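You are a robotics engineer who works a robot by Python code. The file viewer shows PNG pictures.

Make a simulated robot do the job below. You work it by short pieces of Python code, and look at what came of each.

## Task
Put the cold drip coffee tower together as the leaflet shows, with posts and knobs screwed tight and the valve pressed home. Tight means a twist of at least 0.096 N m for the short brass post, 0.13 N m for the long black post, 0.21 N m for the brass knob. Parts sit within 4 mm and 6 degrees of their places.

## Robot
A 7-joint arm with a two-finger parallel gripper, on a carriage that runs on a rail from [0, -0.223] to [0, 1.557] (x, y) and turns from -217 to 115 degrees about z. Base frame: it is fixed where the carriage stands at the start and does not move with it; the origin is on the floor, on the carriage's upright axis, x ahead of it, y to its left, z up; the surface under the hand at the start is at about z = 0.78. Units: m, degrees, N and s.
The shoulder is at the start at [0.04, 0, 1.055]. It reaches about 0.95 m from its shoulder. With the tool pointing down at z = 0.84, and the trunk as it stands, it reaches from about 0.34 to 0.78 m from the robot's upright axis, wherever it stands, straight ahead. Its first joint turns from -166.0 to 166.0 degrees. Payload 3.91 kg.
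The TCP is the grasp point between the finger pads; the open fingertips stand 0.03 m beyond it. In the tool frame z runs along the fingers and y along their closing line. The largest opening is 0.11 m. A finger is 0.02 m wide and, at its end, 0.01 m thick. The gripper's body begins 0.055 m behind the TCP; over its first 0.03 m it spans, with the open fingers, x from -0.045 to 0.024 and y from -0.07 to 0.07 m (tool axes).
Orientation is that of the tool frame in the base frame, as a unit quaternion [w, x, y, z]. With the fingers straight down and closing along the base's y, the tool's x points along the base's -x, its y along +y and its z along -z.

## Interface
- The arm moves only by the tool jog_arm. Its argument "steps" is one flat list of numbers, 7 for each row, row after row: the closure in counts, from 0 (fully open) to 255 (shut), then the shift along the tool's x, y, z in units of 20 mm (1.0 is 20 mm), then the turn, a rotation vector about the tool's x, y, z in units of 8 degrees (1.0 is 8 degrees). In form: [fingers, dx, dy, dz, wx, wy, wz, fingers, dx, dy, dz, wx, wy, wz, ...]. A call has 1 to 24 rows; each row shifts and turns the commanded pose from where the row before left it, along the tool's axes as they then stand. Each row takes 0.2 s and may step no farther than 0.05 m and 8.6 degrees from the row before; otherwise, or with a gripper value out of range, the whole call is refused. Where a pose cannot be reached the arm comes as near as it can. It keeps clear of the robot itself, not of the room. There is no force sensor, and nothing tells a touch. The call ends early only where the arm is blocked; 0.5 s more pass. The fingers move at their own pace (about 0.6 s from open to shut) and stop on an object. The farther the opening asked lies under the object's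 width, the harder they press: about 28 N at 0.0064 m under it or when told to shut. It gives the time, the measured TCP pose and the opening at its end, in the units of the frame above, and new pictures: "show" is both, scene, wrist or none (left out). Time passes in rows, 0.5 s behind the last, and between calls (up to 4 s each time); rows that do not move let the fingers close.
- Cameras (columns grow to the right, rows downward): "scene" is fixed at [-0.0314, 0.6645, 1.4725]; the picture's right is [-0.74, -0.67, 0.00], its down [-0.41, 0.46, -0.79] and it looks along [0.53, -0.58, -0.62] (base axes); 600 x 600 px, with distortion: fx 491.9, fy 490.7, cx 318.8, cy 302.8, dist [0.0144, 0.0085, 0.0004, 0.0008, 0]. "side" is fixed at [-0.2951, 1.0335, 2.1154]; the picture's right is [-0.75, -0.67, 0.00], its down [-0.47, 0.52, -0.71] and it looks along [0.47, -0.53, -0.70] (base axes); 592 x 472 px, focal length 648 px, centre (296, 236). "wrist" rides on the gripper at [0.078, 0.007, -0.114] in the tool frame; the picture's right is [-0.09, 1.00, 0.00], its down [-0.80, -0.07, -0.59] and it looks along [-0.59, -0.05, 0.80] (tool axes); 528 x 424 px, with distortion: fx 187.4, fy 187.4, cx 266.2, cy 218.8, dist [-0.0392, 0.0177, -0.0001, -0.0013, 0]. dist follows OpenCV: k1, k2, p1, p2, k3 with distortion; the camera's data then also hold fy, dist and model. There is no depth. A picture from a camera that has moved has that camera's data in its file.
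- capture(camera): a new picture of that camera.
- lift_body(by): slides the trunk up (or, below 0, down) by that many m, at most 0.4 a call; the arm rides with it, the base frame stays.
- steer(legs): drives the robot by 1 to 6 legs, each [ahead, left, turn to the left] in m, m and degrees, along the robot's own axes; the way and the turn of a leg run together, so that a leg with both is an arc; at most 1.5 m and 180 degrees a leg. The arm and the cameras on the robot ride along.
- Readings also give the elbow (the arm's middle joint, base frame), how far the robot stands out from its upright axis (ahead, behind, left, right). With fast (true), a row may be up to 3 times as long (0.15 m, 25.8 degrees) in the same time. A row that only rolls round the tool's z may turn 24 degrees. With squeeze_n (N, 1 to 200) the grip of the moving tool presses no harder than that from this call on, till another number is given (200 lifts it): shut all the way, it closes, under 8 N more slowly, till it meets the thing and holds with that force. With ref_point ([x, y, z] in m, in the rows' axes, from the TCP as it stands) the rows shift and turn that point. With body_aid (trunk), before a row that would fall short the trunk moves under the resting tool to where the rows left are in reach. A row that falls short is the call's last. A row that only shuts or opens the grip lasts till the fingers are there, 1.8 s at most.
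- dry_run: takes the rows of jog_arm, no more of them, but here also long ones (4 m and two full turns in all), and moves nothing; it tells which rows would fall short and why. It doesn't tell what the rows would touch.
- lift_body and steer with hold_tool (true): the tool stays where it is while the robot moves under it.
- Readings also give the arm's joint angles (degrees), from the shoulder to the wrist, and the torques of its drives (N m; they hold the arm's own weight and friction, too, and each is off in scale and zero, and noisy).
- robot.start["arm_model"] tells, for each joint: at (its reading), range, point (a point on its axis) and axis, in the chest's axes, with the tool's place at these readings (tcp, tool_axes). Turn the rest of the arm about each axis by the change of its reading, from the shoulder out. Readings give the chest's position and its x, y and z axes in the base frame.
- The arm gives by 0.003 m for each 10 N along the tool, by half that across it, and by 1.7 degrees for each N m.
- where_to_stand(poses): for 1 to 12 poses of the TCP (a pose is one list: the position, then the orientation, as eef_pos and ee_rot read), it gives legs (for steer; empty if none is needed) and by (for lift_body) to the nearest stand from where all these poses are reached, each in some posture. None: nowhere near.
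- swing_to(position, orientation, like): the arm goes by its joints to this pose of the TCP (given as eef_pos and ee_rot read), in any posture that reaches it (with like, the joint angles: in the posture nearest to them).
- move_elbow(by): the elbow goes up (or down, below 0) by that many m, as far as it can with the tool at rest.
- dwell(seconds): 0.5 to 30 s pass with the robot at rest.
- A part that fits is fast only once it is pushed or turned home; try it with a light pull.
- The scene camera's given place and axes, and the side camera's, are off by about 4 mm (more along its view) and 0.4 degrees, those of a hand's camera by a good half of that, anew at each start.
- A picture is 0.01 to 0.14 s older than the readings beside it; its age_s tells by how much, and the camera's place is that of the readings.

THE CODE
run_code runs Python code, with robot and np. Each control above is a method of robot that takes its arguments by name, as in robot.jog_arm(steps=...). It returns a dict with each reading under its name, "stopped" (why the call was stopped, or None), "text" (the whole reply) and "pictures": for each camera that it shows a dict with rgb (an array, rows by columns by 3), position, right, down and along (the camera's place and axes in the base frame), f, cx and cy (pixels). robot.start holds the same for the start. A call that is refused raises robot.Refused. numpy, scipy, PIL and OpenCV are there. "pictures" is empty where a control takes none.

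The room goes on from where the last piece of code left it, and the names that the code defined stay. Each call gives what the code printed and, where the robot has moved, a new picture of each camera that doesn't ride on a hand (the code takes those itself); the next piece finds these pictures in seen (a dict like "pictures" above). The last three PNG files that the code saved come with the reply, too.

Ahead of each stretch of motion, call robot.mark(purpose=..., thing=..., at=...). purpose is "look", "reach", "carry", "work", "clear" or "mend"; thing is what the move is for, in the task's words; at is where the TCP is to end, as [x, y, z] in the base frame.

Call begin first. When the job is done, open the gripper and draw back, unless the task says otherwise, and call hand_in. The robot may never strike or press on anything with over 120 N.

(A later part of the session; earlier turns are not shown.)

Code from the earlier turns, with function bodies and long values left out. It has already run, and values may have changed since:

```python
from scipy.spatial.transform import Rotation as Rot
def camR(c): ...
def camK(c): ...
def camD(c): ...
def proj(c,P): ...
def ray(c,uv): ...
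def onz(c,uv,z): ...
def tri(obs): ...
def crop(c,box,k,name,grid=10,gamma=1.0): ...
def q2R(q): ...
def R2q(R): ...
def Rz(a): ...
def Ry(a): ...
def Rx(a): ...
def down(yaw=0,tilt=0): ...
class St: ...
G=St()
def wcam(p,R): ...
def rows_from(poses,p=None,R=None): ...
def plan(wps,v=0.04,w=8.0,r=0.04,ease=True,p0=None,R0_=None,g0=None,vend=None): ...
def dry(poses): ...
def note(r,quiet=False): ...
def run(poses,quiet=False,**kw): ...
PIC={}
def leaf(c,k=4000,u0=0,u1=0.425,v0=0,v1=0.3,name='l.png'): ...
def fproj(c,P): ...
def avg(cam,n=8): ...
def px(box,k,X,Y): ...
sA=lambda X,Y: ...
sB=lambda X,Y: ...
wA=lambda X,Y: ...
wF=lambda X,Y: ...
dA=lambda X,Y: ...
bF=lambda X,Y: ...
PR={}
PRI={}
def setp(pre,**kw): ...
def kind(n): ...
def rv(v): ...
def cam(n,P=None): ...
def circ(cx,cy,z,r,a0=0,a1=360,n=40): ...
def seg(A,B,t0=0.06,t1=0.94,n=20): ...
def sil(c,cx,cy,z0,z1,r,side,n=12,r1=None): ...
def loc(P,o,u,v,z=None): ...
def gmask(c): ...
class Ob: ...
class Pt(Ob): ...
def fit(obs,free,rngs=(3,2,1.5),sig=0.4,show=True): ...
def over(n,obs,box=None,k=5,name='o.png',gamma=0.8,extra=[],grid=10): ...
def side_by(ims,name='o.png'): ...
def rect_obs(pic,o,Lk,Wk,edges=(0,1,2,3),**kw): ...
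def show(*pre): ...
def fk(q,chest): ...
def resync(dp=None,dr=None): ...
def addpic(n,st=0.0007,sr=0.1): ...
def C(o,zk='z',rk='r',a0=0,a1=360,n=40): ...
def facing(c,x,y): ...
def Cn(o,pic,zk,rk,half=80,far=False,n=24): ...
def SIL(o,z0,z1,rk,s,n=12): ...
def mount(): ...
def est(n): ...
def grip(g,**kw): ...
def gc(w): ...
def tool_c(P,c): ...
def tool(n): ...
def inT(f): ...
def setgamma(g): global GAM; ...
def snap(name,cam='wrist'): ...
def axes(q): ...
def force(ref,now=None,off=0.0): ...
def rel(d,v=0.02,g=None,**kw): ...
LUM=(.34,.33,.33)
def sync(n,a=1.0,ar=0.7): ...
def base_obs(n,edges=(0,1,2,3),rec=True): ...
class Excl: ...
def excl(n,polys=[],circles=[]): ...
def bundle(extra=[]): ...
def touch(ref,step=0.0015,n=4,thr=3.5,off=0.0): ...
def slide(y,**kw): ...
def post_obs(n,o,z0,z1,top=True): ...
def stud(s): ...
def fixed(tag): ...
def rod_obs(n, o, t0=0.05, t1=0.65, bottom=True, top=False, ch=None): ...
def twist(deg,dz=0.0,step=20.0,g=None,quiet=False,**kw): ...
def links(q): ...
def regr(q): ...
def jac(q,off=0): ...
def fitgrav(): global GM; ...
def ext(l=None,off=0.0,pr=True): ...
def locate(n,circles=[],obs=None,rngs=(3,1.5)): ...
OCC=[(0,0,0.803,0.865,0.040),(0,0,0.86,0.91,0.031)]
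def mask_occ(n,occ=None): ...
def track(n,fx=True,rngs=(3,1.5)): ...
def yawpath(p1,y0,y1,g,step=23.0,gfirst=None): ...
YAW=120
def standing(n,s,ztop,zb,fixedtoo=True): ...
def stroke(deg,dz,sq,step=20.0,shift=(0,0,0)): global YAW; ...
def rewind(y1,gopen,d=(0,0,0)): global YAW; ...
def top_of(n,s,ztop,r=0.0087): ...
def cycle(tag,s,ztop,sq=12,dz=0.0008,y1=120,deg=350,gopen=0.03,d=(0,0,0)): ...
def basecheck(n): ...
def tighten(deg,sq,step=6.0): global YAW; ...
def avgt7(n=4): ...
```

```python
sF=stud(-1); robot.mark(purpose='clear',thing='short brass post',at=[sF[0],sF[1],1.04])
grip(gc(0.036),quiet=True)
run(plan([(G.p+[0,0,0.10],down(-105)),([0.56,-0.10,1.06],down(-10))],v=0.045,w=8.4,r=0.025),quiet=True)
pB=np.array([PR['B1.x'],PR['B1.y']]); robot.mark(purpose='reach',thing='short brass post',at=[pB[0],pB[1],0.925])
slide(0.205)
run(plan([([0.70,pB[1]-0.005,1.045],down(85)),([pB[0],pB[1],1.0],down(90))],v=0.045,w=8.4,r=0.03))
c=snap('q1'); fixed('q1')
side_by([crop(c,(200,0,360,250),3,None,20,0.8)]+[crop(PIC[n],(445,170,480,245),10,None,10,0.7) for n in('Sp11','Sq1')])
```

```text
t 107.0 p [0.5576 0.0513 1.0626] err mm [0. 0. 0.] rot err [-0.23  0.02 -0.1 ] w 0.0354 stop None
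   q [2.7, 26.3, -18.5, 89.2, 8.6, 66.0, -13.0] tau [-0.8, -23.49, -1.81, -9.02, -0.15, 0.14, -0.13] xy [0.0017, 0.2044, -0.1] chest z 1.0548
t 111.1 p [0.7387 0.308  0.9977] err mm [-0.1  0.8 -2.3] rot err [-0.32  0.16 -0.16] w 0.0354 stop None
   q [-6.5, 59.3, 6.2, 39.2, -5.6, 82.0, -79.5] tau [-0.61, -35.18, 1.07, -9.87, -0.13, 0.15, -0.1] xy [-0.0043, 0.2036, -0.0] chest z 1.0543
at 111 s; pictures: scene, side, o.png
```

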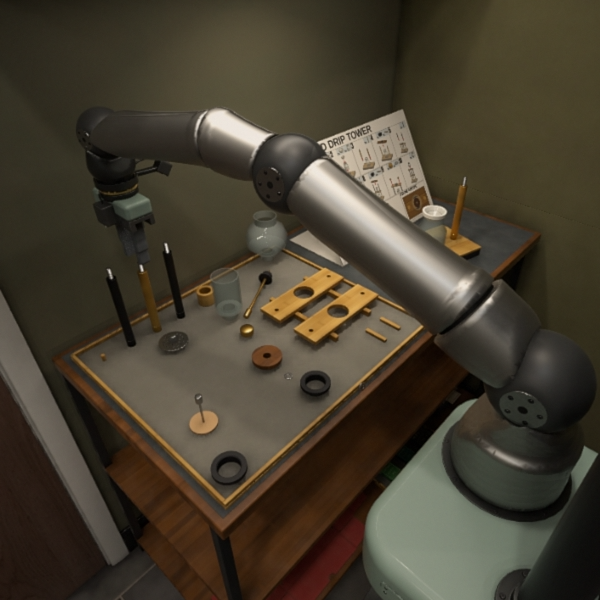

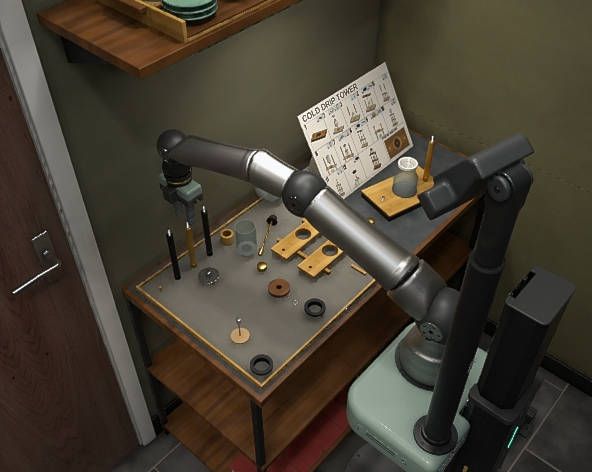

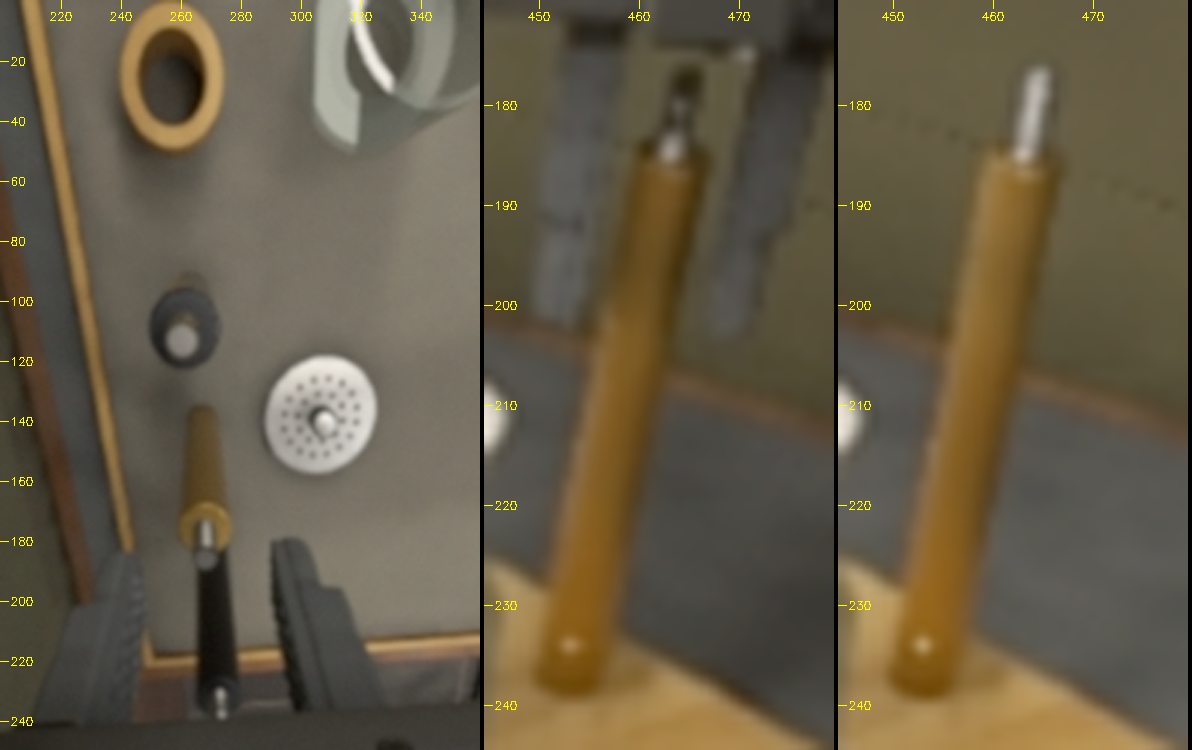

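```python
PR['K1.z']=0.9535; PR['K1.r']=0.0087; PR['K1.rs']=0.003; PR['K1.zs']=0.9735; PR['K1.x']=0.7388; PR['K1.y']=0.2472
def post_top_obs(n,tgt,near=None):
    ob=[Ob(n,Cn(tgt,n,'z','r',far=True,half=110),ch=(1,0,-1) if tgt[0]=='B' else LUM,thr=.8,mask=False)]+[Ob(n,SIL(tgt,0.81,0.88,'r',s,8),thr=.8) for s in(-1,1)]
    if near: ob+=[Ob(n,Cn(near,n,'z','r',far=True,half=120),ch=LUM,thr=1),Ob(n,Cn(near,n,'zs','rs',far=True,half=120,n=14),ch=LUM,thr=1)]
    return ob
ob=post_top_obs('q1','B1','K1'); od=[Ob(n,Cn('dsc',n,'z','r',far=True,half=90),ch=LUM,thr=1) for n in('p1','q1','c1','c3')]
fit(ob,['q1#'],rngs=(3,2),show=False); fit(od,['dsc.'],rngs=(4,2))
PRI['K1.x']=(0.7388,.0005);PRI['K1.y']=(0.2472,.0005)
fit(ob+od,['q1#','K1.x','K1.y','dsc.'],rngs=(1.5,)); print(tool('q1')[0],est('q1')[0])
sync('q1',ar=0.7)
run(plan([([pB[0],pB[1],0.975],down(90)),([pB[0],pB[1],0.925],down(90),gc(0.03))],v=0.03))
c=snap('q2'); ob2=post_obs('q2','B1',0.80,0.92)[:2]+post_obs('q2','B1',0.80,0.92)[3:]+[Ob('q2',Cn('K1','q2','z','r',half=100),ch=LUM,thr=1),Ob('q2',Cn('dsc','q2','z','r',far=True,half=90),ch=LUM,thr=1)]
fit(ob2,['q2#'],rngs=(2,1.5)); p_,R_=tool('q2'); print(p_,np.degrees(R_[:2,2]),pB)
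side_by([over('q1',ob+od,(235,85,335,200),6,None,0.7),over('q2',ob2,(225,95,365,245),5,None,0.7)])
```

```text
dsc.x=676.1(0.2) dsc.y=309.2(0.1) dsc.z=796.2(0.4) dsc.r=28.9(0.2)
  c1 8 med|r| 0.67;  c3 8 med|r| 0.10;  p1 24 med|r| 0.18;  q1 24 med|r| 0.17;
K1.x=739.0(0.2) K1.y=247.7(0.2) dsc.x=676.4(0.2) dsc.y=309.3(0.1) dsc.z=796.4(0.4) dsc.r=29.0(0.2)
  c1 8 med|r| 0.69;  c3 8 med|r| 0.06;  p1 24 med|r| 0.12;  q1 96 med|r| 0.13;
[0.7389 0.3081 0.9976] [0.7392 0.3078 0.9973]
sync dp [ 0.1  0.8 -2.4] dr [-0.34  0.17 -0.11]
t 112.7 p [0.7404 0.3043 0.9252] err mm [ 1.6 -2.9  0.2] rot err [ 0.08 -0.08 -0.24] w 0.0302 stop None
   q [-5.8, 61.6, 6.3, 46.1, -5.8, 72.5, -79.4] tau [-0.97, -35.75, 1.36, -9.56, -0.11, 0.13, -0.08] xy [-0.0043, 0.2036, -0.0] chest z 1.0543

  q2 81 med|r| 0.14;
[0.7398 0.3055 0.9252] [-0.0094 -0.0724] [0.7388 0.3072]
at 113 s; pictures: scene, side, o.png
```

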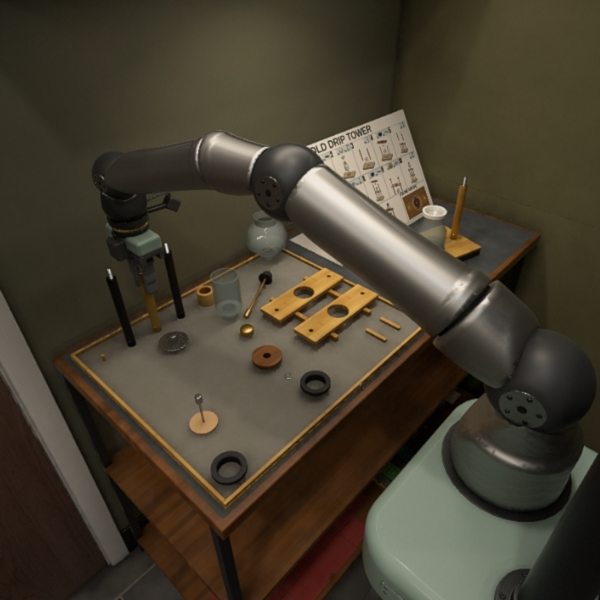

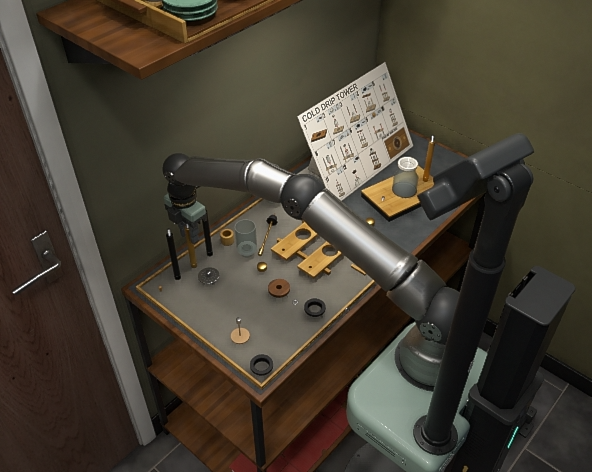

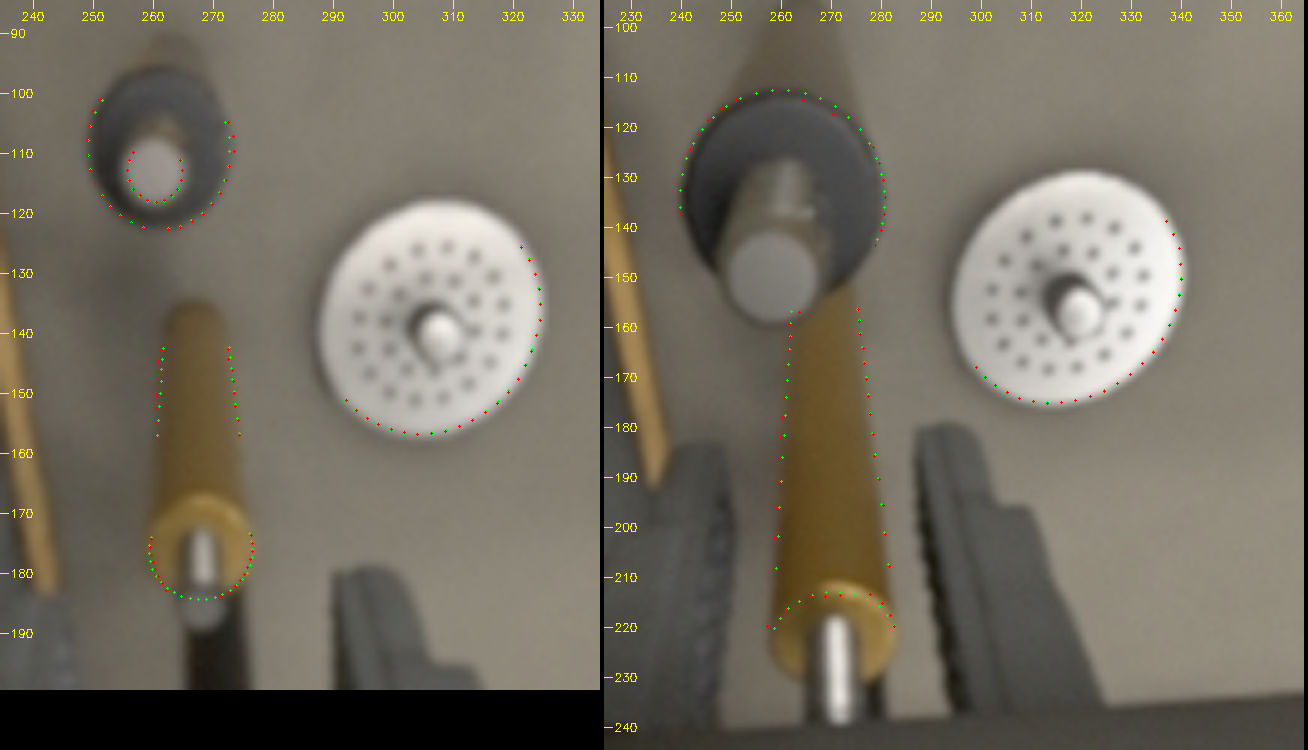

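```python
sync('q2',ar=0.5); run([(np.array([pB[0],pB[1]-0.0002,0.925]),down(90),gc(0.026))],quiet=True)
grip(255,squeeze_n=20); snap('q3'); assert 0.015<G.last['width']<0.02
sN=stud(1); HP=0.925-0.788
robot.mark(purpose='carry',thing='short brass post',at=[sN[0],sN[1],0.8155+HP])
run(plan([(G.p+[0,0,0.045],None),([0.66,0.30,1.05],None),([0.575,0.15,1.06],down(100)),([sN[0],sN[1]+0.02,1.02],down(116)),([sN[0],sN[1],0.985],None),([sN[0],sN[1],0.8155+HP+0.014],None)],v=0.045,r=0.025))
c=snap('q4'); side_by([crop(PIC['q3'],(215,120,325,250),5,None,10,0.8),crop(c,(130,60,400,250),4,None,20,0.8)])
```

```text
sync dp [ 1.  -1.7  0.2] dr [-0.07  0.01 -0.08]
t 114.2 p [0.7389 0.3049 0.9258] err mm [ 0.1 -2.1  0.8] rot err [ 0.08 -0.08 -0.24] w 0.0177 stop None
   q [-5.9, 61.3, 6.3, 46.6, -5.8, 72.2, -79.2] tau [-0.85, -35.54, 1.54, -9.43, -0.13, 0.17, -0.08] xy [-0.0043, 0.2036, -0.0] chest z 1.0543
t 118.7 p [ 0.5016 -0.2529  0.9669] err mm [ 0.8 -0.8  0.4] rot err [ 0.02  0.26 -0.01] w 0.0177 stop None
   q [47.3, 47.5, 4.8, 66.6, -4.0, 66.2, -158.6] tau [-1.01, -34.1, 1.47, -9.77, -0.14, 0.01, -0.09] xy [-0.0043, 0.2036, -0.0] chest z 1.0543
at 119 s; pictures: scene, side, o.png
```

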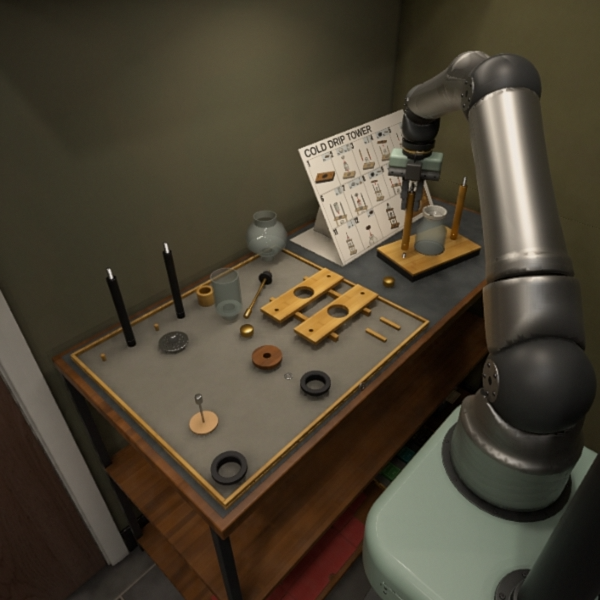

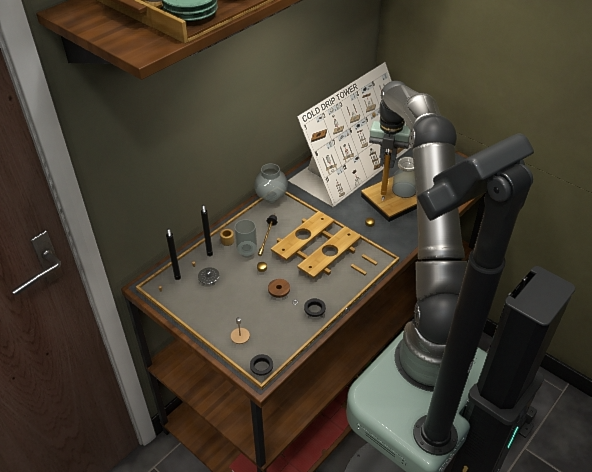

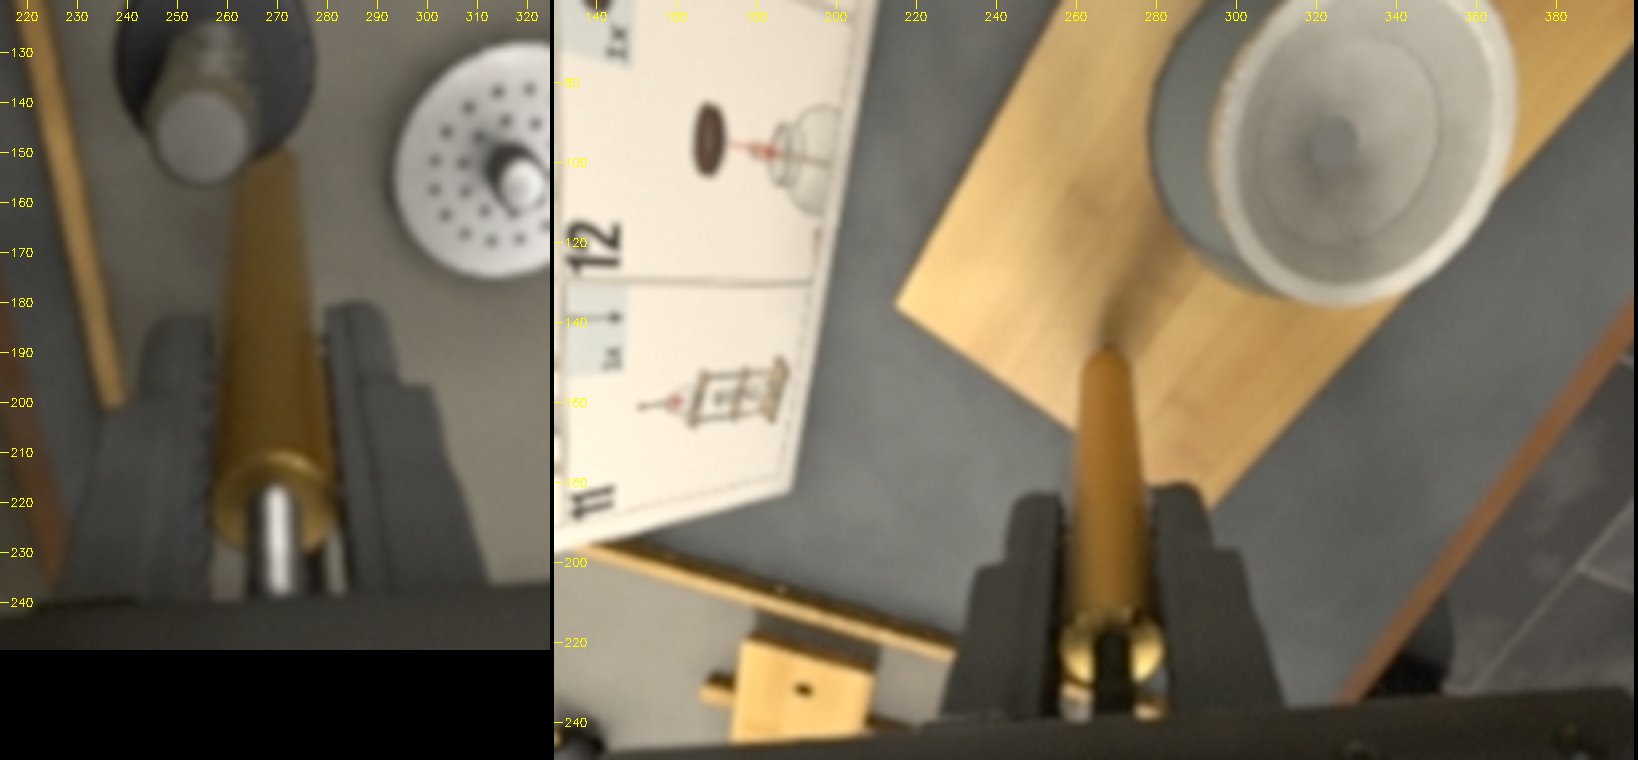

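```python
def held_rod(n,up,dn,r=0.0087,ch=(.3,.7,0),tgt=None):
    p_,R_=tool(n); a=p_-R_[:,2]*up; b=p_+R_[:,2]*dn
    setp('h',x=a[0],y=a[1],z=a[2],xb=b[0],yb=b[1],zb=b[2],r=r); PRI['h.x']=(a[0],0.0005);PRI['h.y']=(a[1],0.0005)
    ow=rod_obs(n,'h',0.02,0.55,ch=ch); fit(ow,['h.x','h.y','h.xb','h.yb'],rngs=(2,1.5),show=False)
    foot=np.array([PR['h.xb'],PR['h.yb'],PR['h.zb']]); print('foot',foot,'in tool mm',(R_.T@(foot-p_)*1e3).round(1),'to target mm',None if tgt is None else ((tgt[:2]-foot[:2])*1e3).round(1)); return ow,foot
mask_occ('q4'); ob=locate('q4'); ow,foot=held_rod('q4',0.0125,0.137,tgt=sN); fixed('q4')
ex=[circ(*sN[:2],z,.003,n=12) for z in(PR['base.z'],PR['base.z']+.012)]
side_by([over('q4',ob+ow,(205,60,340,235),5,None,0.7,ex),over('Sq4',rod_obs('Sq4','h'),(385,195,435,265),10,None,0.7,ex)])
```

```text
q4 tool [ 0.5022 -0.2536  0.9678] tilt [ 0.01 -0.02] est [ 0.5016 -0.2529  0.9664] n 43 med 0.06
foot [ 0.502  -0.2535  0.8308] in tool mm [ -0.3   0.1 137. ] to target mm [-1.1  1.3]
at 119 s; pictures: o.png
```

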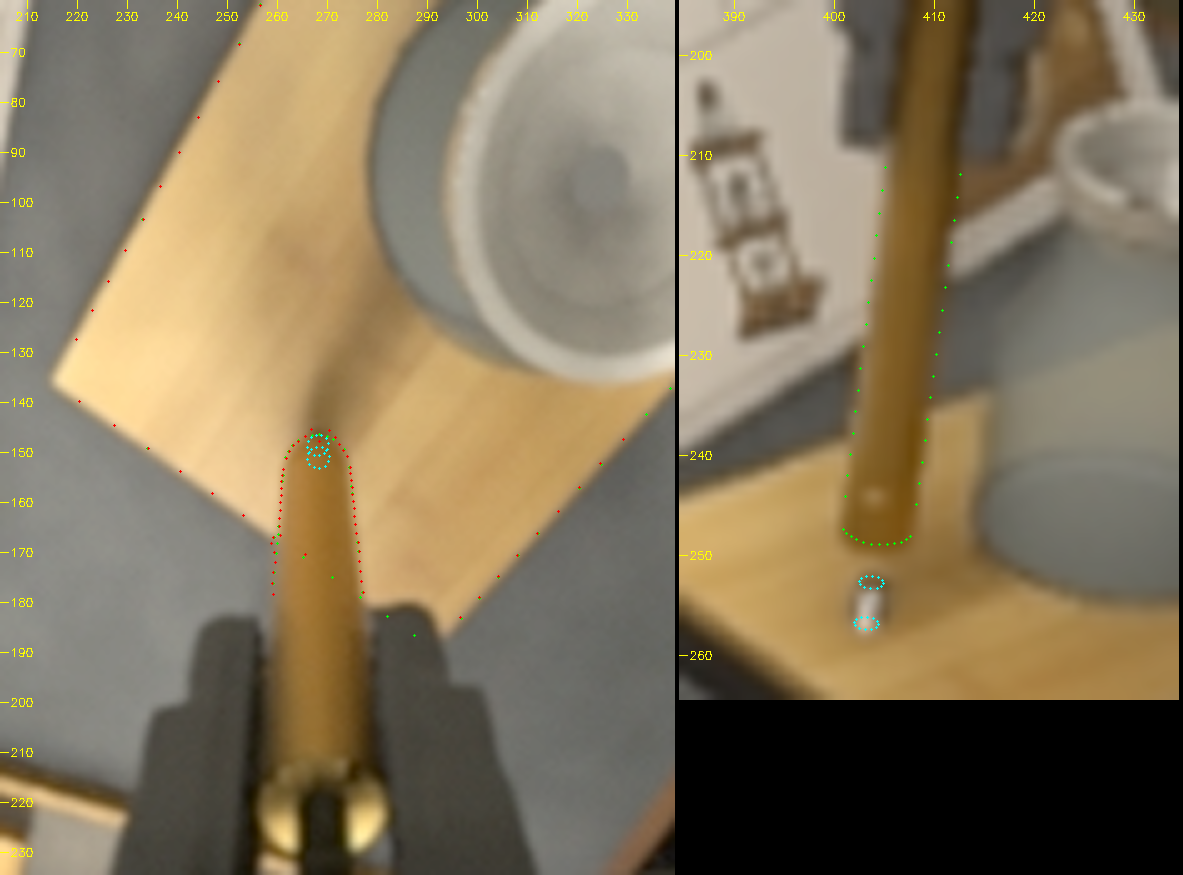

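```python
sync('q4',ar=0.3); YAW=116; ref=G.last; tx=G.p[:2]+[-.001,.0011]
run(plan([([*tx,0.957],None),([*tx,0.9462],None)],v=0.012)); Fz=ext(off=.137)[0][2]; force(ref,off=.137)
snap('q5'); mask_occ('q5'); locate('q5'); zc=tool('q5')[0][2]-0.137; print('foot z %.4f'%zc)
assert zc<0.8125
robot.mark(purpose='work',thing='short brass post',at=[sN[0],sN[1],0.941])
def turn(deg,dz,step=20.0,**kw):
    global YAW
    n=int(np.ceil(deg/step)); p0=G.p.copy(); Rr=G.R.copy()
    run([(p0+np.array([0,0,-dz])*(k+1)/n,Rr@Rz(deg*(k+1)/n),255) for k in range(n)],**kw); YAW-=deg; return ext()[1][6]
turn(348,0.0018)
OCC.append((0,0.085,0.803,0.955,0.009))
rewind(120,0.03); snap('q6'); mask_occ('q6'); locate('q6'); print(top_of('q6',1,0.958))
crop(PIC['q6'],(230,125,310,245),6,'o.png',10,0.7)
```

```text
sync dp [ 1.4 -1.5  1.3] dr [-0.02 -0.01  0.11]
t 119.8 p [ 0.5012 -0.2502  0.9531] err mm [0.  2.3 6.9] rot err [-0.38  0.25  0.12] w 0.0177 stop None
   q [46.3, 48.1, 3.2, 67.8, -3.0, 64.0, -159.0] tau [-0.78, -18.11, 1.44, -4.47, 0.3, -0.12, -0.15] xy [-0.0043, 0.2036, -0.0] chest z 1.0546
   Fext [-1.4  0.1 18.7] t7 -0.082 d [-0.06 12.97  0.35  4.82  0.36 -0.17]
   F [-1.2  0.1 22.1] dtau [ 0.23 15.99 -0.03  5.3   0.44 -0.13 -0.06]
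q5 tool [ 0.5019 -0.252   0.9535] tilt [-0.02 -0.38] est [ 0.5011 -0.2502  0.9533] n 40 med 0.05
foot z 0.8165
Traceback (most recent call last):
  File "code50", line 5, in <module>
    assert zc<0.8125
           ^^^^^^^^^
AssertionError
at 120 s; pictures: scene, side
```

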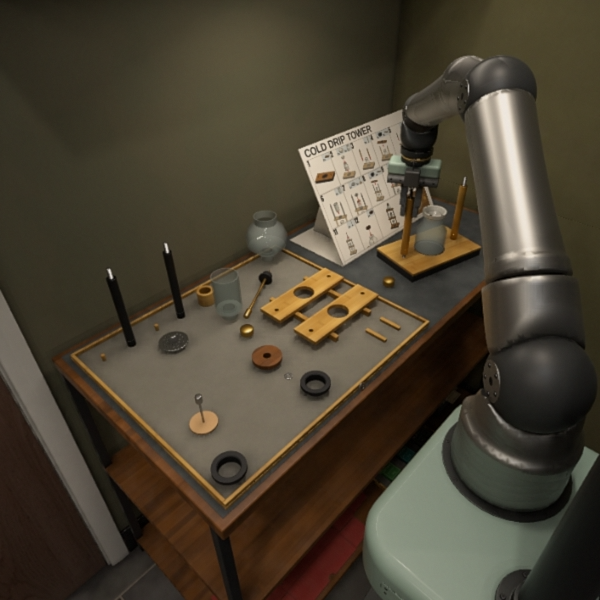

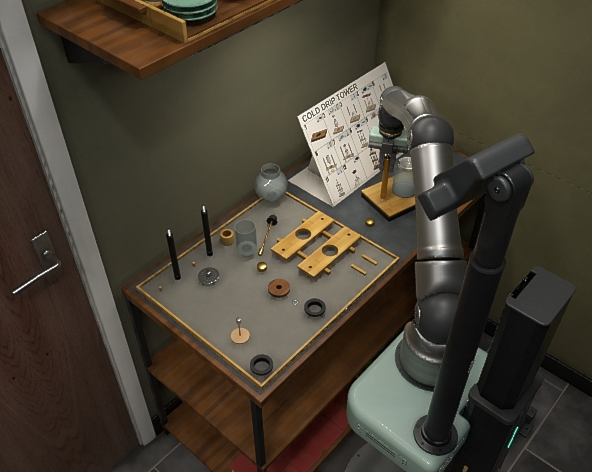

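```python
ow,foot=held_rod('q5',0.0125,0.137,tgt=sN); fixed('q5'); basecheck('q5')
ex=[circ(*sN[:2],z,.003,n=12) for z in(PR['base.z'],PR['base.z']+.012)]
side_by([over('q5',ow,(245,130,295,190),12,None,0.7,ex),crop(PIC['p5'],(245,130,295,190),12,None,10,0.7),over('Sq5',rod_obs('Sq5','h'),(390,230,420,265),18,None,0.7,ex)])
print([round(PR[f'q5#{i}']*1e3,1) for i in range(6)],[round(PR[f'q4#{i}']*1e3,1) for i in range(6)])
```

```text
foot [ 0.501  -0.2518  0.8165] in tool mm [ -1.4   0.3 137. ] to target mm [-0.2 -0.4]
q5 base 478.3 -333.8 -15.57
[-0.1, -1.1, -0.2, -1.4, -0.4, 1.6] [-0.2, 0.6, -1.1, 0.3, -0.9, 1.0]
at 120 s; pictures: o.png
```

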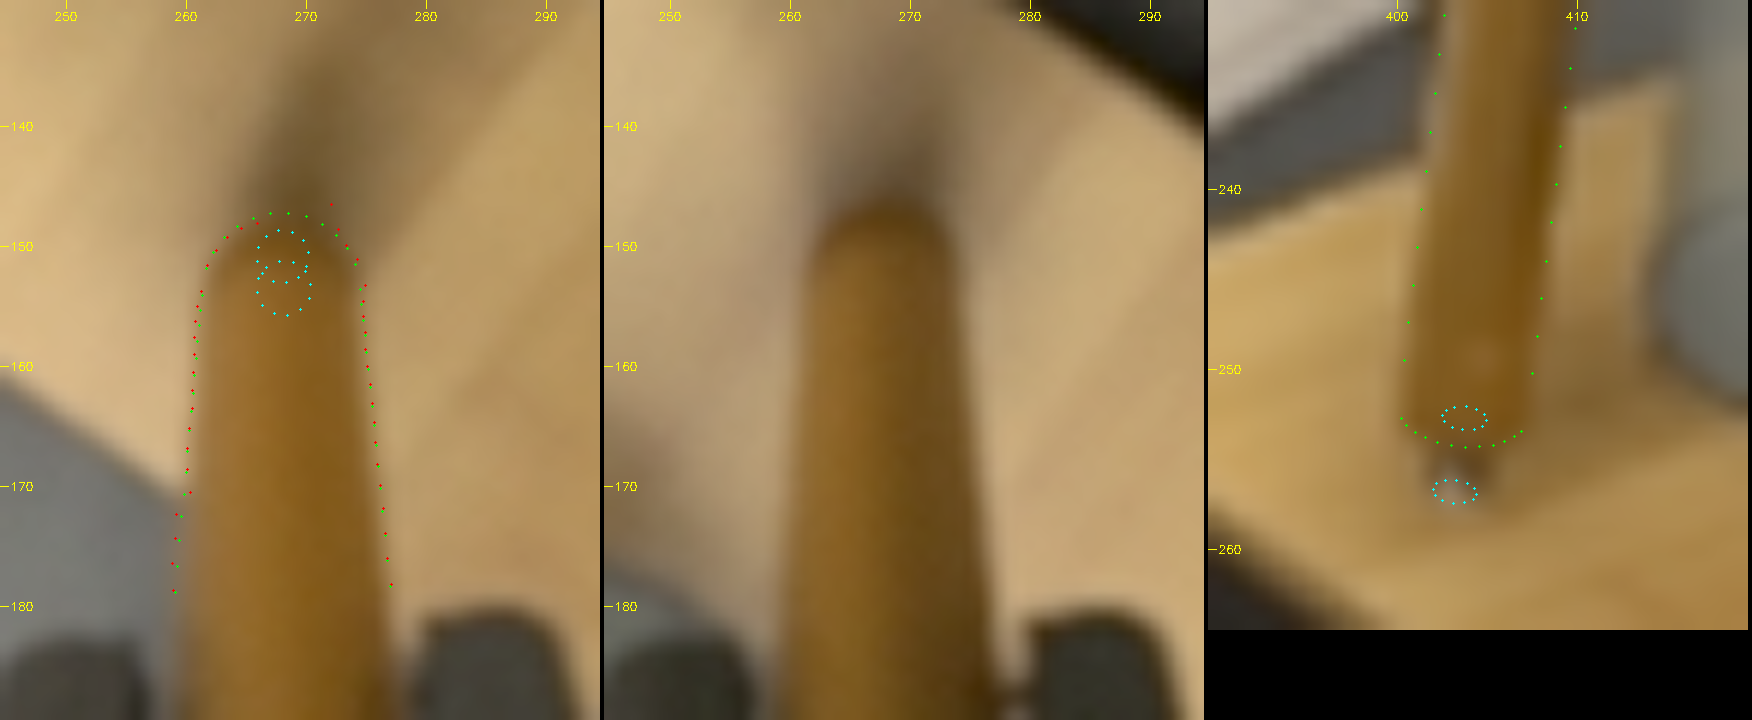

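```python
robot.mark(purpose='mend',thing='short brass post',at=[sN[0],sN[1],0.947])
run(plan([(G.p+[-.0004,-.0003,0.0092],None)],v=0.012)); ext(off=.137)
snap('q5b'); mask_occ('q5b'); locate('q5b'); ow,foot=held_rod('q5b',0.0125,0.137,tgt=sN); fixed('q5b')
side_by([over('q5b',ow,(245,130,295,240),8,None,0.7,ex),crop(PIC['q4'],(245,130,295,240),8,None,10,0.7),over('Sq5b',rod_obs('Sq5b','h'),(390,230,420,265),18,None,0.7,ex)])
```

```text
t 120.5 p [ 0.4988 -0.2526  0.9529] err mm [-2.   0.2 -2.5] rot err [ 0.16  0.04 -0.14] w 0.0177 stop None
   q [46.6, 47.9, 3.4, 67.9, -2.9, 64.3, -159.2] tau [-0.42, -32.65, 1.36, -9.87, 0.02, 0.17, -0.13] xy [-0.0043, 0.2036, -0.0] chest z 1.0535
   Fext [-0.  -0.2 -1.4] t7 -0.061 d [ 0.3  -0.48  0.24 -0.82  0.08  0.11]
q5b tool [ 0.5011 -0.2526  0.9538] tilt [0.05 0.1 ] est [ 0.4992 -0.2522  0.9532] n 40 med 0.06
foot [ 0.5016 -0.2546  0.8168] in tool mm [  2.1   0.7 137. ] to target mm [-0.8  2.4]
at 121 s; pictures: scene, side, o.png
```

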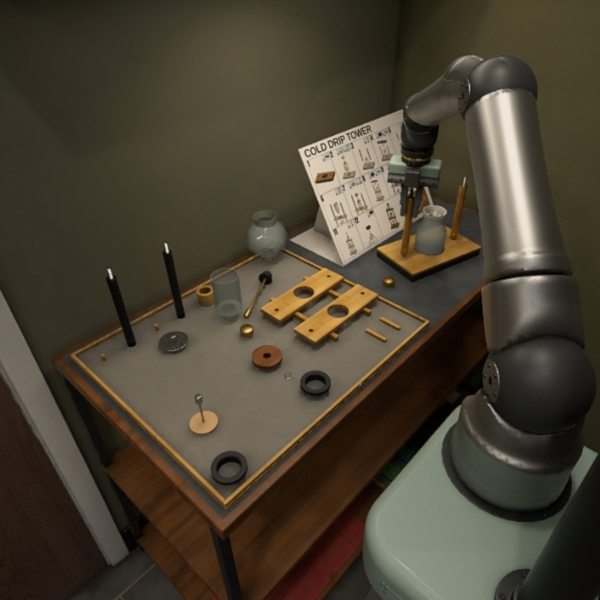

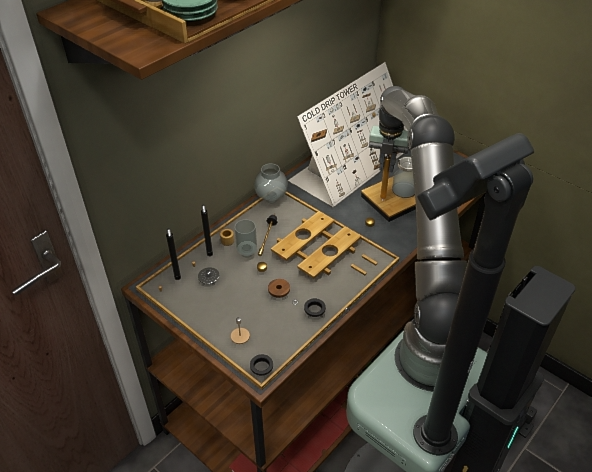

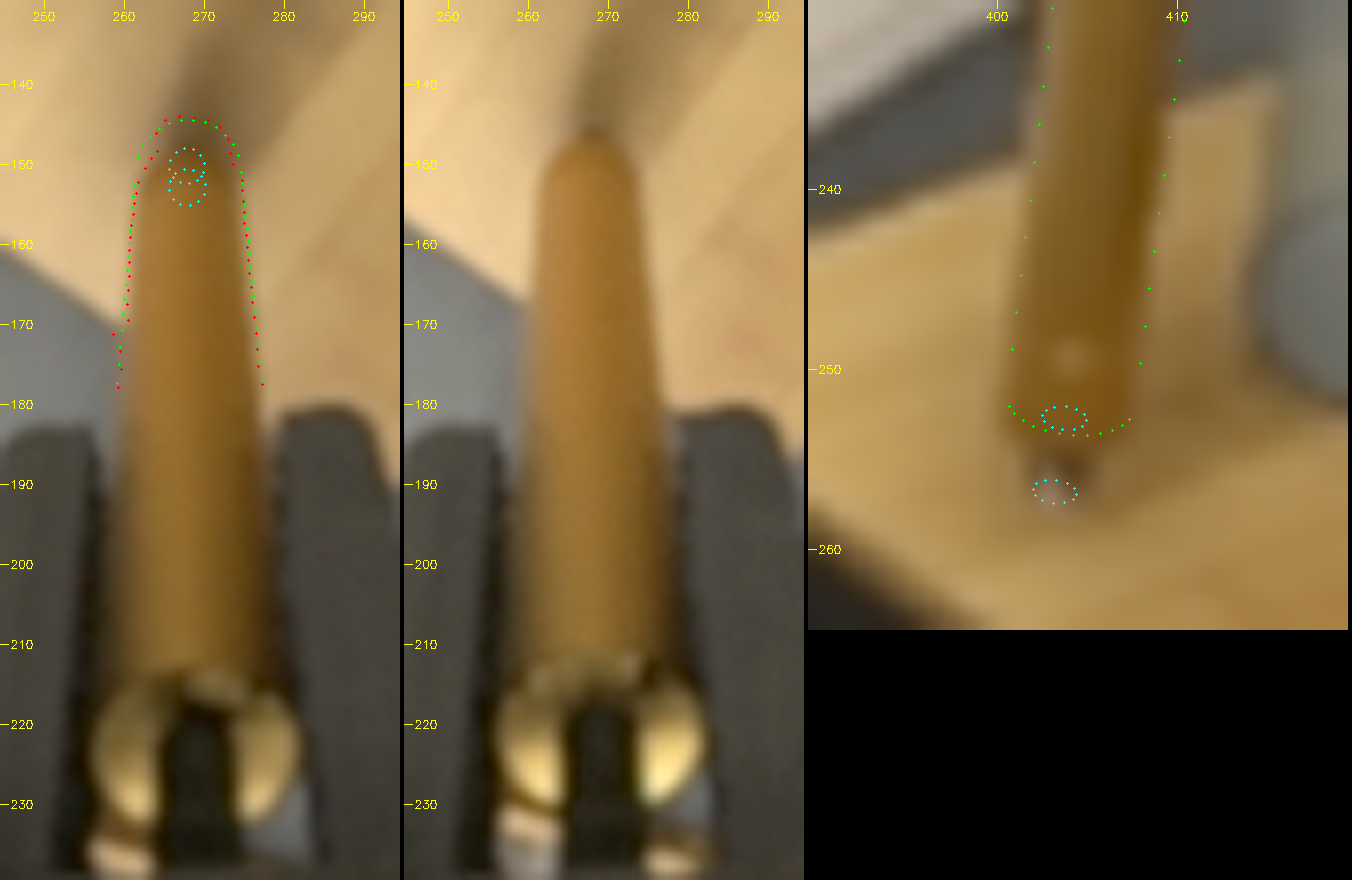

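```python
def chroma(n,on=True):
    c=PIC[n]; I=c['rgb'].astype(np.float32)+4
    if on:
        s=(100*(I[...,0]-I[...,2])/(I[...,0]+I[...,2])).astype(np.float32); c['fl']=np.dstack([s,s,s])
    else: c['fl']=(128*(c['rgb']/128.)**GAM/GAM).astype(np.float32)
def held_rod2(n,up,dn,tgt,r=0.0088):
    p_,R_=tool(n); a=p_-R_[:,2]*up; b=p_+R_[:,2]*dn
    setp('h',x=a[0],y=a[1],z=a[2],xb=b[0],yb=b[1],zb=b[2],r=r); PRI['h.x']=(a[0],0.0005);PRI['h.y']=(a[1],0.0005)
    chroma(n); ow=rod_obs(n,'h',0.02,0.4); fit(ow,['h.x','h.y','h.xb','h.yb','h.r'],rngs=(3,2,1.5),show=False); chroma(n,False)
    foot=np.array([PR['h.xb'],PR['h.yb'],PR['h.zb']]); d=tgt[:2]-foot[:2]
    print(n,'r %.1f'%(PR['h.r']*1e3),'foot in tool',(R_.T@(foot-p_)*1e3).round(1),'to target',(d*1e3).round(1),'in tool axes',(R_[:2,:2].T@d*1e3).round(1)); return ow,foot
locate('p5')
for n,dn,t in(('p4',.1365,sF),('p5',.1365,sF),('q4',.137,sN),('q5',.1355,sN),('q5b',.1355,sN)): ow,foot=held_rod2(n,0.15-dn,dn,t)
over('q5b',ow,(245,130,295,190),10,'o.png',0.7,ex)
```

```text
p5 tool [ 0.4555 -0.4167  0.947 ] tilt [0.2  0.04] est [ 0.4549 -0.4158  0.9464] n 44 med 0.03
p4 r 7.8 foot in tool [  0.3  -0.3 136.5] to target [ 0.3 -0.4] in tool axes [ 0.4 -0.1]
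p5 r 7.8 foot in tool [  0.5   0.1 136.5] to target [-0.3  1.1] in tool axes [-1.2 -0.1]
q4 r 7.8 foot in tool [ -0.4   0.  137. ] to target [-1.2  1.2] in tool axes [-1.6  0.5]
q5 r 7.8 foot in tool [ -1.4   0.1 135.5] to target [-0.3 -0.5] in tool axes [0.3 0.5]
q5b r 7.8 foot in tool [ -1.1   0.4 135.5] to target [ 0.4 -0.6] in tool axes [ 0.7 -0.1]
at 121 s; pictures: o.png
```

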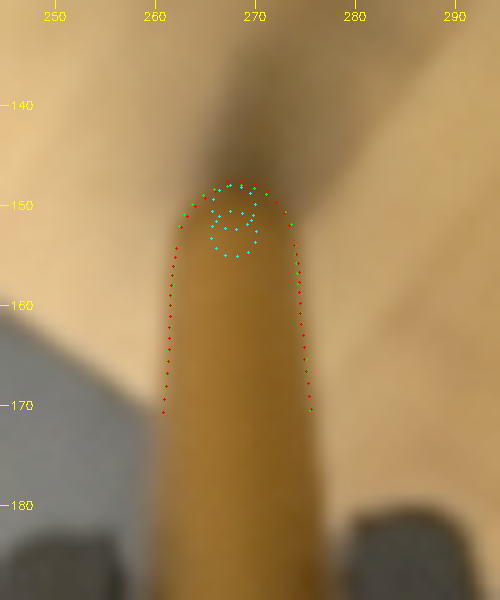

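```python
run(plan([(G.p+[.00065,-.00135,0],None),(G.p+[.00065,-.00135,-0.0062],None)],v=0.008,r=0.0005)); ext(off=.137)
snap('q5c'); mask_occ('q5c'); locate('q5c'); ow,foot=held_rod2('q5c',0.0145,0.1355,sN); print(foot)
```

```text
t 121.1 p [ 0.501  -0.2528  0.9533] err mm [-0.4  1.4  4.1] rot err [ 0.15  0.45 -0.04] w 0.0177 stop None
   q [46.6, 48.6, 3.4, 66.9, -2.9, 64.9, -159.2] tau [-0.97, -24.56, 1.23, -6.31, -0.09, -0.39, -0.01] xy [-0.0043, 0.2036, -0.0] chest z 1.0556
   Fext [-1.1  0.9 11.2] t7 0.059 d [-0.25  7.16  0.11  2.91 -0.03 -0.45]
q5c tool [ 0.5017 -0.2538  0.9534] tilt [-0.15  0.18] est [ 0.501  -0.253   0.9529] n 39 med 0.05
q5c r 7.8 foot in tool [ -2.2   0.3 135.5] to target [ 0.8 -0.6] in tool axes [ 0.9 -0.5]
[ 0.5    -0.2515  0.8179]
at 121 s; pictures: scene, side
```

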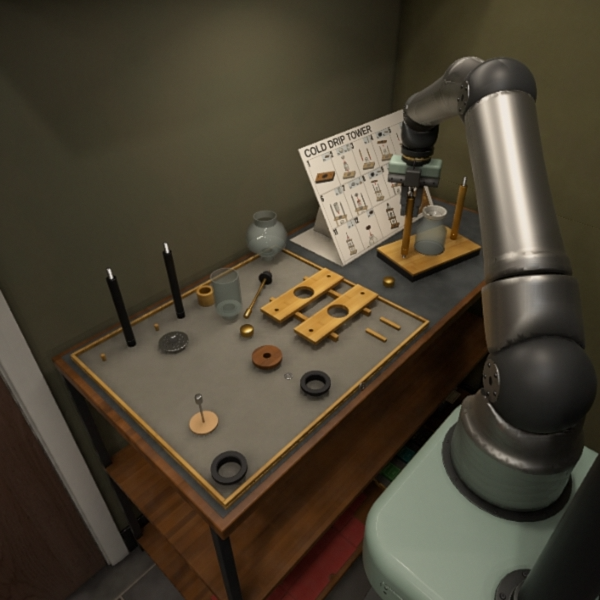

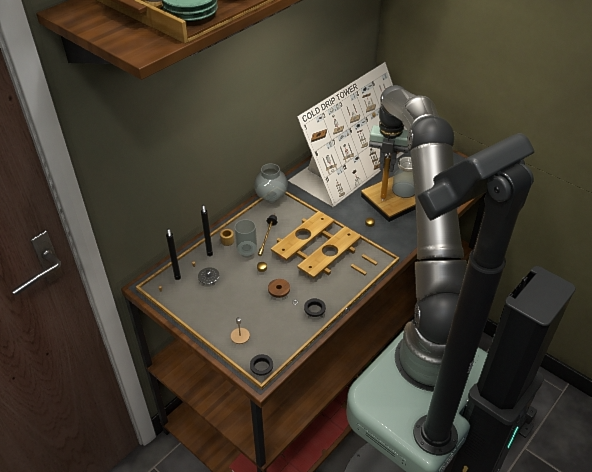

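```python
run(plan([(G.p+[0,0,0.0095],None)],v=0.008)); ext(off=.137)
snap('q5d'); mask_occ('q5d'); locate('q5d'); ow,foot=held_rod2('q5d',0.0145,0.1355,sN); print(foot); fixed('q5d')
side_by([over('q5d',ow,(245,130,295,240),8,None,0.7,ex),over('Sq5d',rod_obs('Sq5d','h'),(390,230,420,265),18,None,0.7,ex)])
```

```text
t 121.9 p [ 0.5007 -0.2537  0.9579] err mm [-0.7  0.5 -0.8] rot err [ 0.13  0.2  -0.04] w 0.0177 stop None
   q [46.7, 48.0, 3.5, 67.1, -2.9, 65.0, -159.2] tau [-0.63, -33.1, 1.12, -10.09, -0.14, 0.21, -0.02] xy [-0.0043, 0.2036, -0.0] chest z 1.0553
   Fext [ 0.3 -0.  -2.1] t7 0.049 d [ 0.09 -0.84 -0.01 -1.01 -0.08  0.15]
q5d tool [ 0.5017 -0.2541  0.9571] tilt [0.02 0.09] est [ 0.501  -0.2539  0.9575] n 40 med 0.05
q5d r 7.7 foot in tool [ -1.8   0.4 135.5] to target [0.3 0.3] in tool axes [-0.1 -0.4]
[ 0.5005 -0.2524  0.8216]
at 122 s; pictures: scene, side, o.png
```

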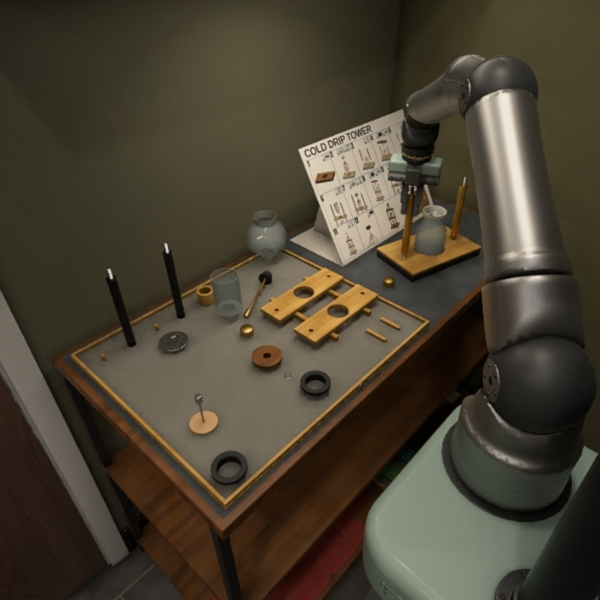

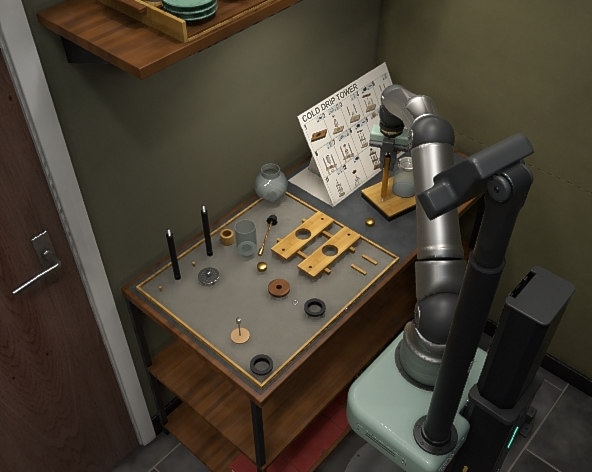

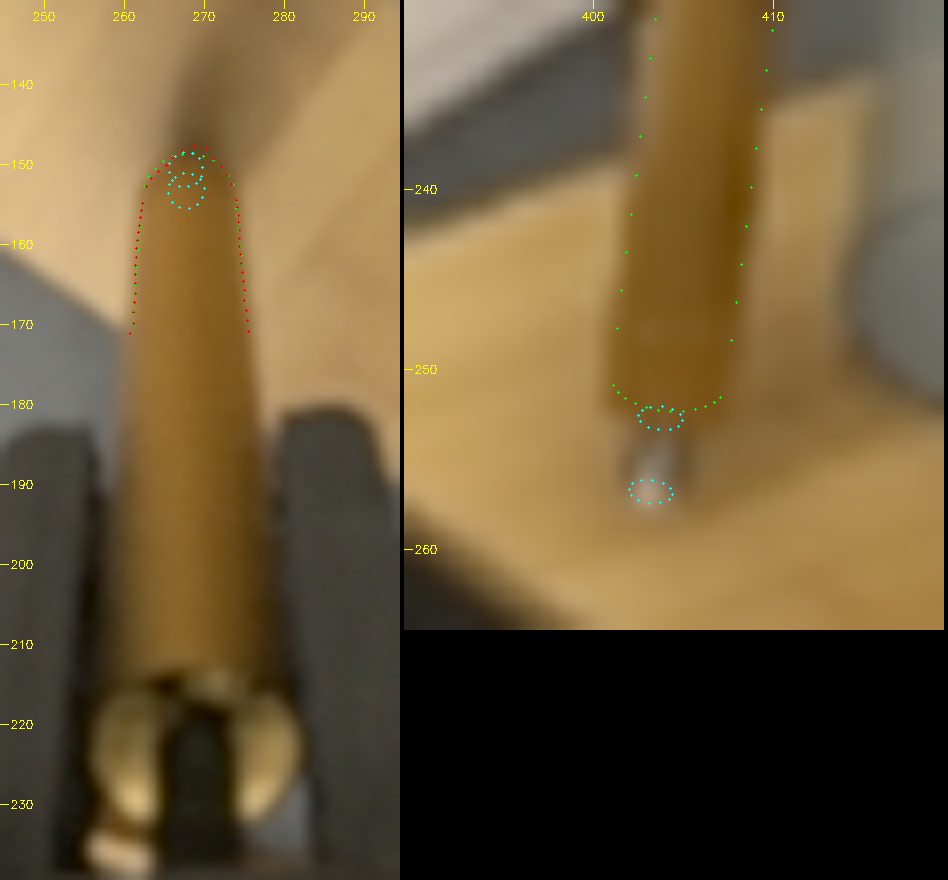

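```python
def insert(dxy,dz,v=0.0025,hold=1):
    p1=G.p+[dxy[0],dxy[1],0]; n=int(np.ceil(dz/v))
    return run([(p1,G.R.copy(),G.g)]*(1+hold)+[(p1+[0,0,-dz*(k+1)/n],G.R.copy(),G.g) for k in range(n)])
insert((.00075,-.00075),0.0078); ext(off=.137)
snap('q5e'); mask_occ('q5e'); locate('q5e'); ow,foot=held_rod2('q5e',0.0125,0.1375,sN); print(foot)
```

```text
t 123.2 p [ 0.5018 -0.2537  0.9528] err mm [-0.4  1.2  1.9] rot err [ 0.07  0.1  -0.04] w 0.0177 stop None
   q [46.6, 48.6, 3.6, 66.8, -2.9, 64.7, -159.1] tau [-1.79, -26.75, 0.71, -7.58, -0.19, -0.1, -0.02] xy [-0.0043, 0.2036, -0.0] chest z 1.0555
   Fext [-0.4  0.7  7.3] t7 0.049 d [-1.07  5.15 -0.44  1.59 -0.14 -0.16]
q5e tool [ 0.5037 -0.2541  0.9535] tilt [0.11 0.04] est [ 0.5024 -0.2534  0.9535] n 40 med 0.07
q5e r 7.9 foot in tool [ -3.4   0.3 137.5] to target [-1.3 -1.1] in tool axes [0.4 1.7]
[ 0.5022 -0.251   0.816 ]
at 123 s; pictures: scene, side
```

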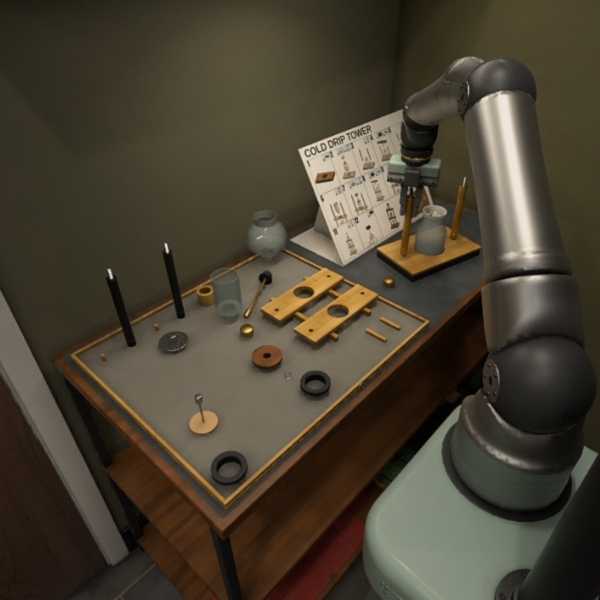

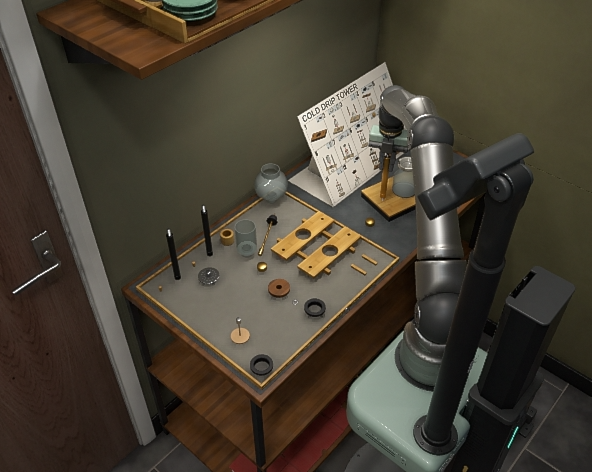

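```python
fixed('q5e'); basecheck('q5e')
for n in('q4','q5','q5b','q5c','q5d','q5e'): print(n,PIC[n]['position'],PIC[n]['p'],[round(PR[f'{n}#{i}']*1e3,1) for i in range(6)])
for l in G.log[-6:]: print(l['t'],l['chest position'],l['elbow'],fk(l['joint angles'],l['chest position'])[0])
side_by([over('q5e',ow,(245,130,295,240),7,None,0.7,ex)]+[crop(PIC[n],(393,235,415,262),16,None,10,0.7) for n in('Sq5','Sq5b','Sq5d','Sq5e')])
```

```text
q5e base 478.3 -333.9 -15.57
q4 [ 0.5296 -0.3251  1.0799] [ 0.5016 -0.2529  0.9669] [-0.2, 0.6, -1.1, 0.3, -0.9, 1.0]
q5 [ 0.5291 -0.322   1.0677] [ 0.5012 -0.2502  0.9531] [-0.1, -1.1, -0.2, -1.4, -0.4, 1.6]
q5b [ 0.5276 -0.3243  1.0673] [ 0.4988 -0.2526  0.9529] [-0.9, -0.6, -0.1, -0.6, 0.4, 3.0]
q5c [ 0.5293 -0.3258  1.0662] [ 0.501  -0.2528  0.9533] [-0.3, 0.1, -0.2, 0.4, 0.1, 1.1]
q5d [ 0.5293 -0.3264  1.0709] [ 0.5007 -0.2537  0.9579] [-0.1, -0.0, 0.8, 1.2, 0.1, 1.5]
q5e [ 0.531  -0.3255  1.0681] [ 0.5018 -0.2537  0.9528] [0.0, -1.0, 0.8, -0.3, -0.3, 1.8]
118.7 [-0.0003, 0.2055, 1.0543] [0.2497, -0.0174, 1.2857] [ 0.5007 -0.2513  0.9666]
119.8 [-0.0014, 0.2053, 1.0546] [0.2551, -0.0161, 1.2805] [ 0.5003 -0.2507  0.9524]
120.5 [-0.0008, 0.2051, 1.0535] [0.2537, -0.0173, 1.2796] [ 0.499  -0.2509  0.9531]
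121.1 [-0.0002, 0.2052, 1.0556] [0.2543, -0.0188, 1.2789] [ 0.5011 -0.2526  0.9532]
121.9 [0.0003, 0.2047, 1.0553] [0.2547, -0.0195, 1.2823] [ 0.5011 -0.253   0.9585]
123.2 [0.0, 0.2049, 1.0555] [0.257, -0.0207, 1.279] [ 0.5035 -0.2526  0.9537]
at 123 s; pictures: o.png
```

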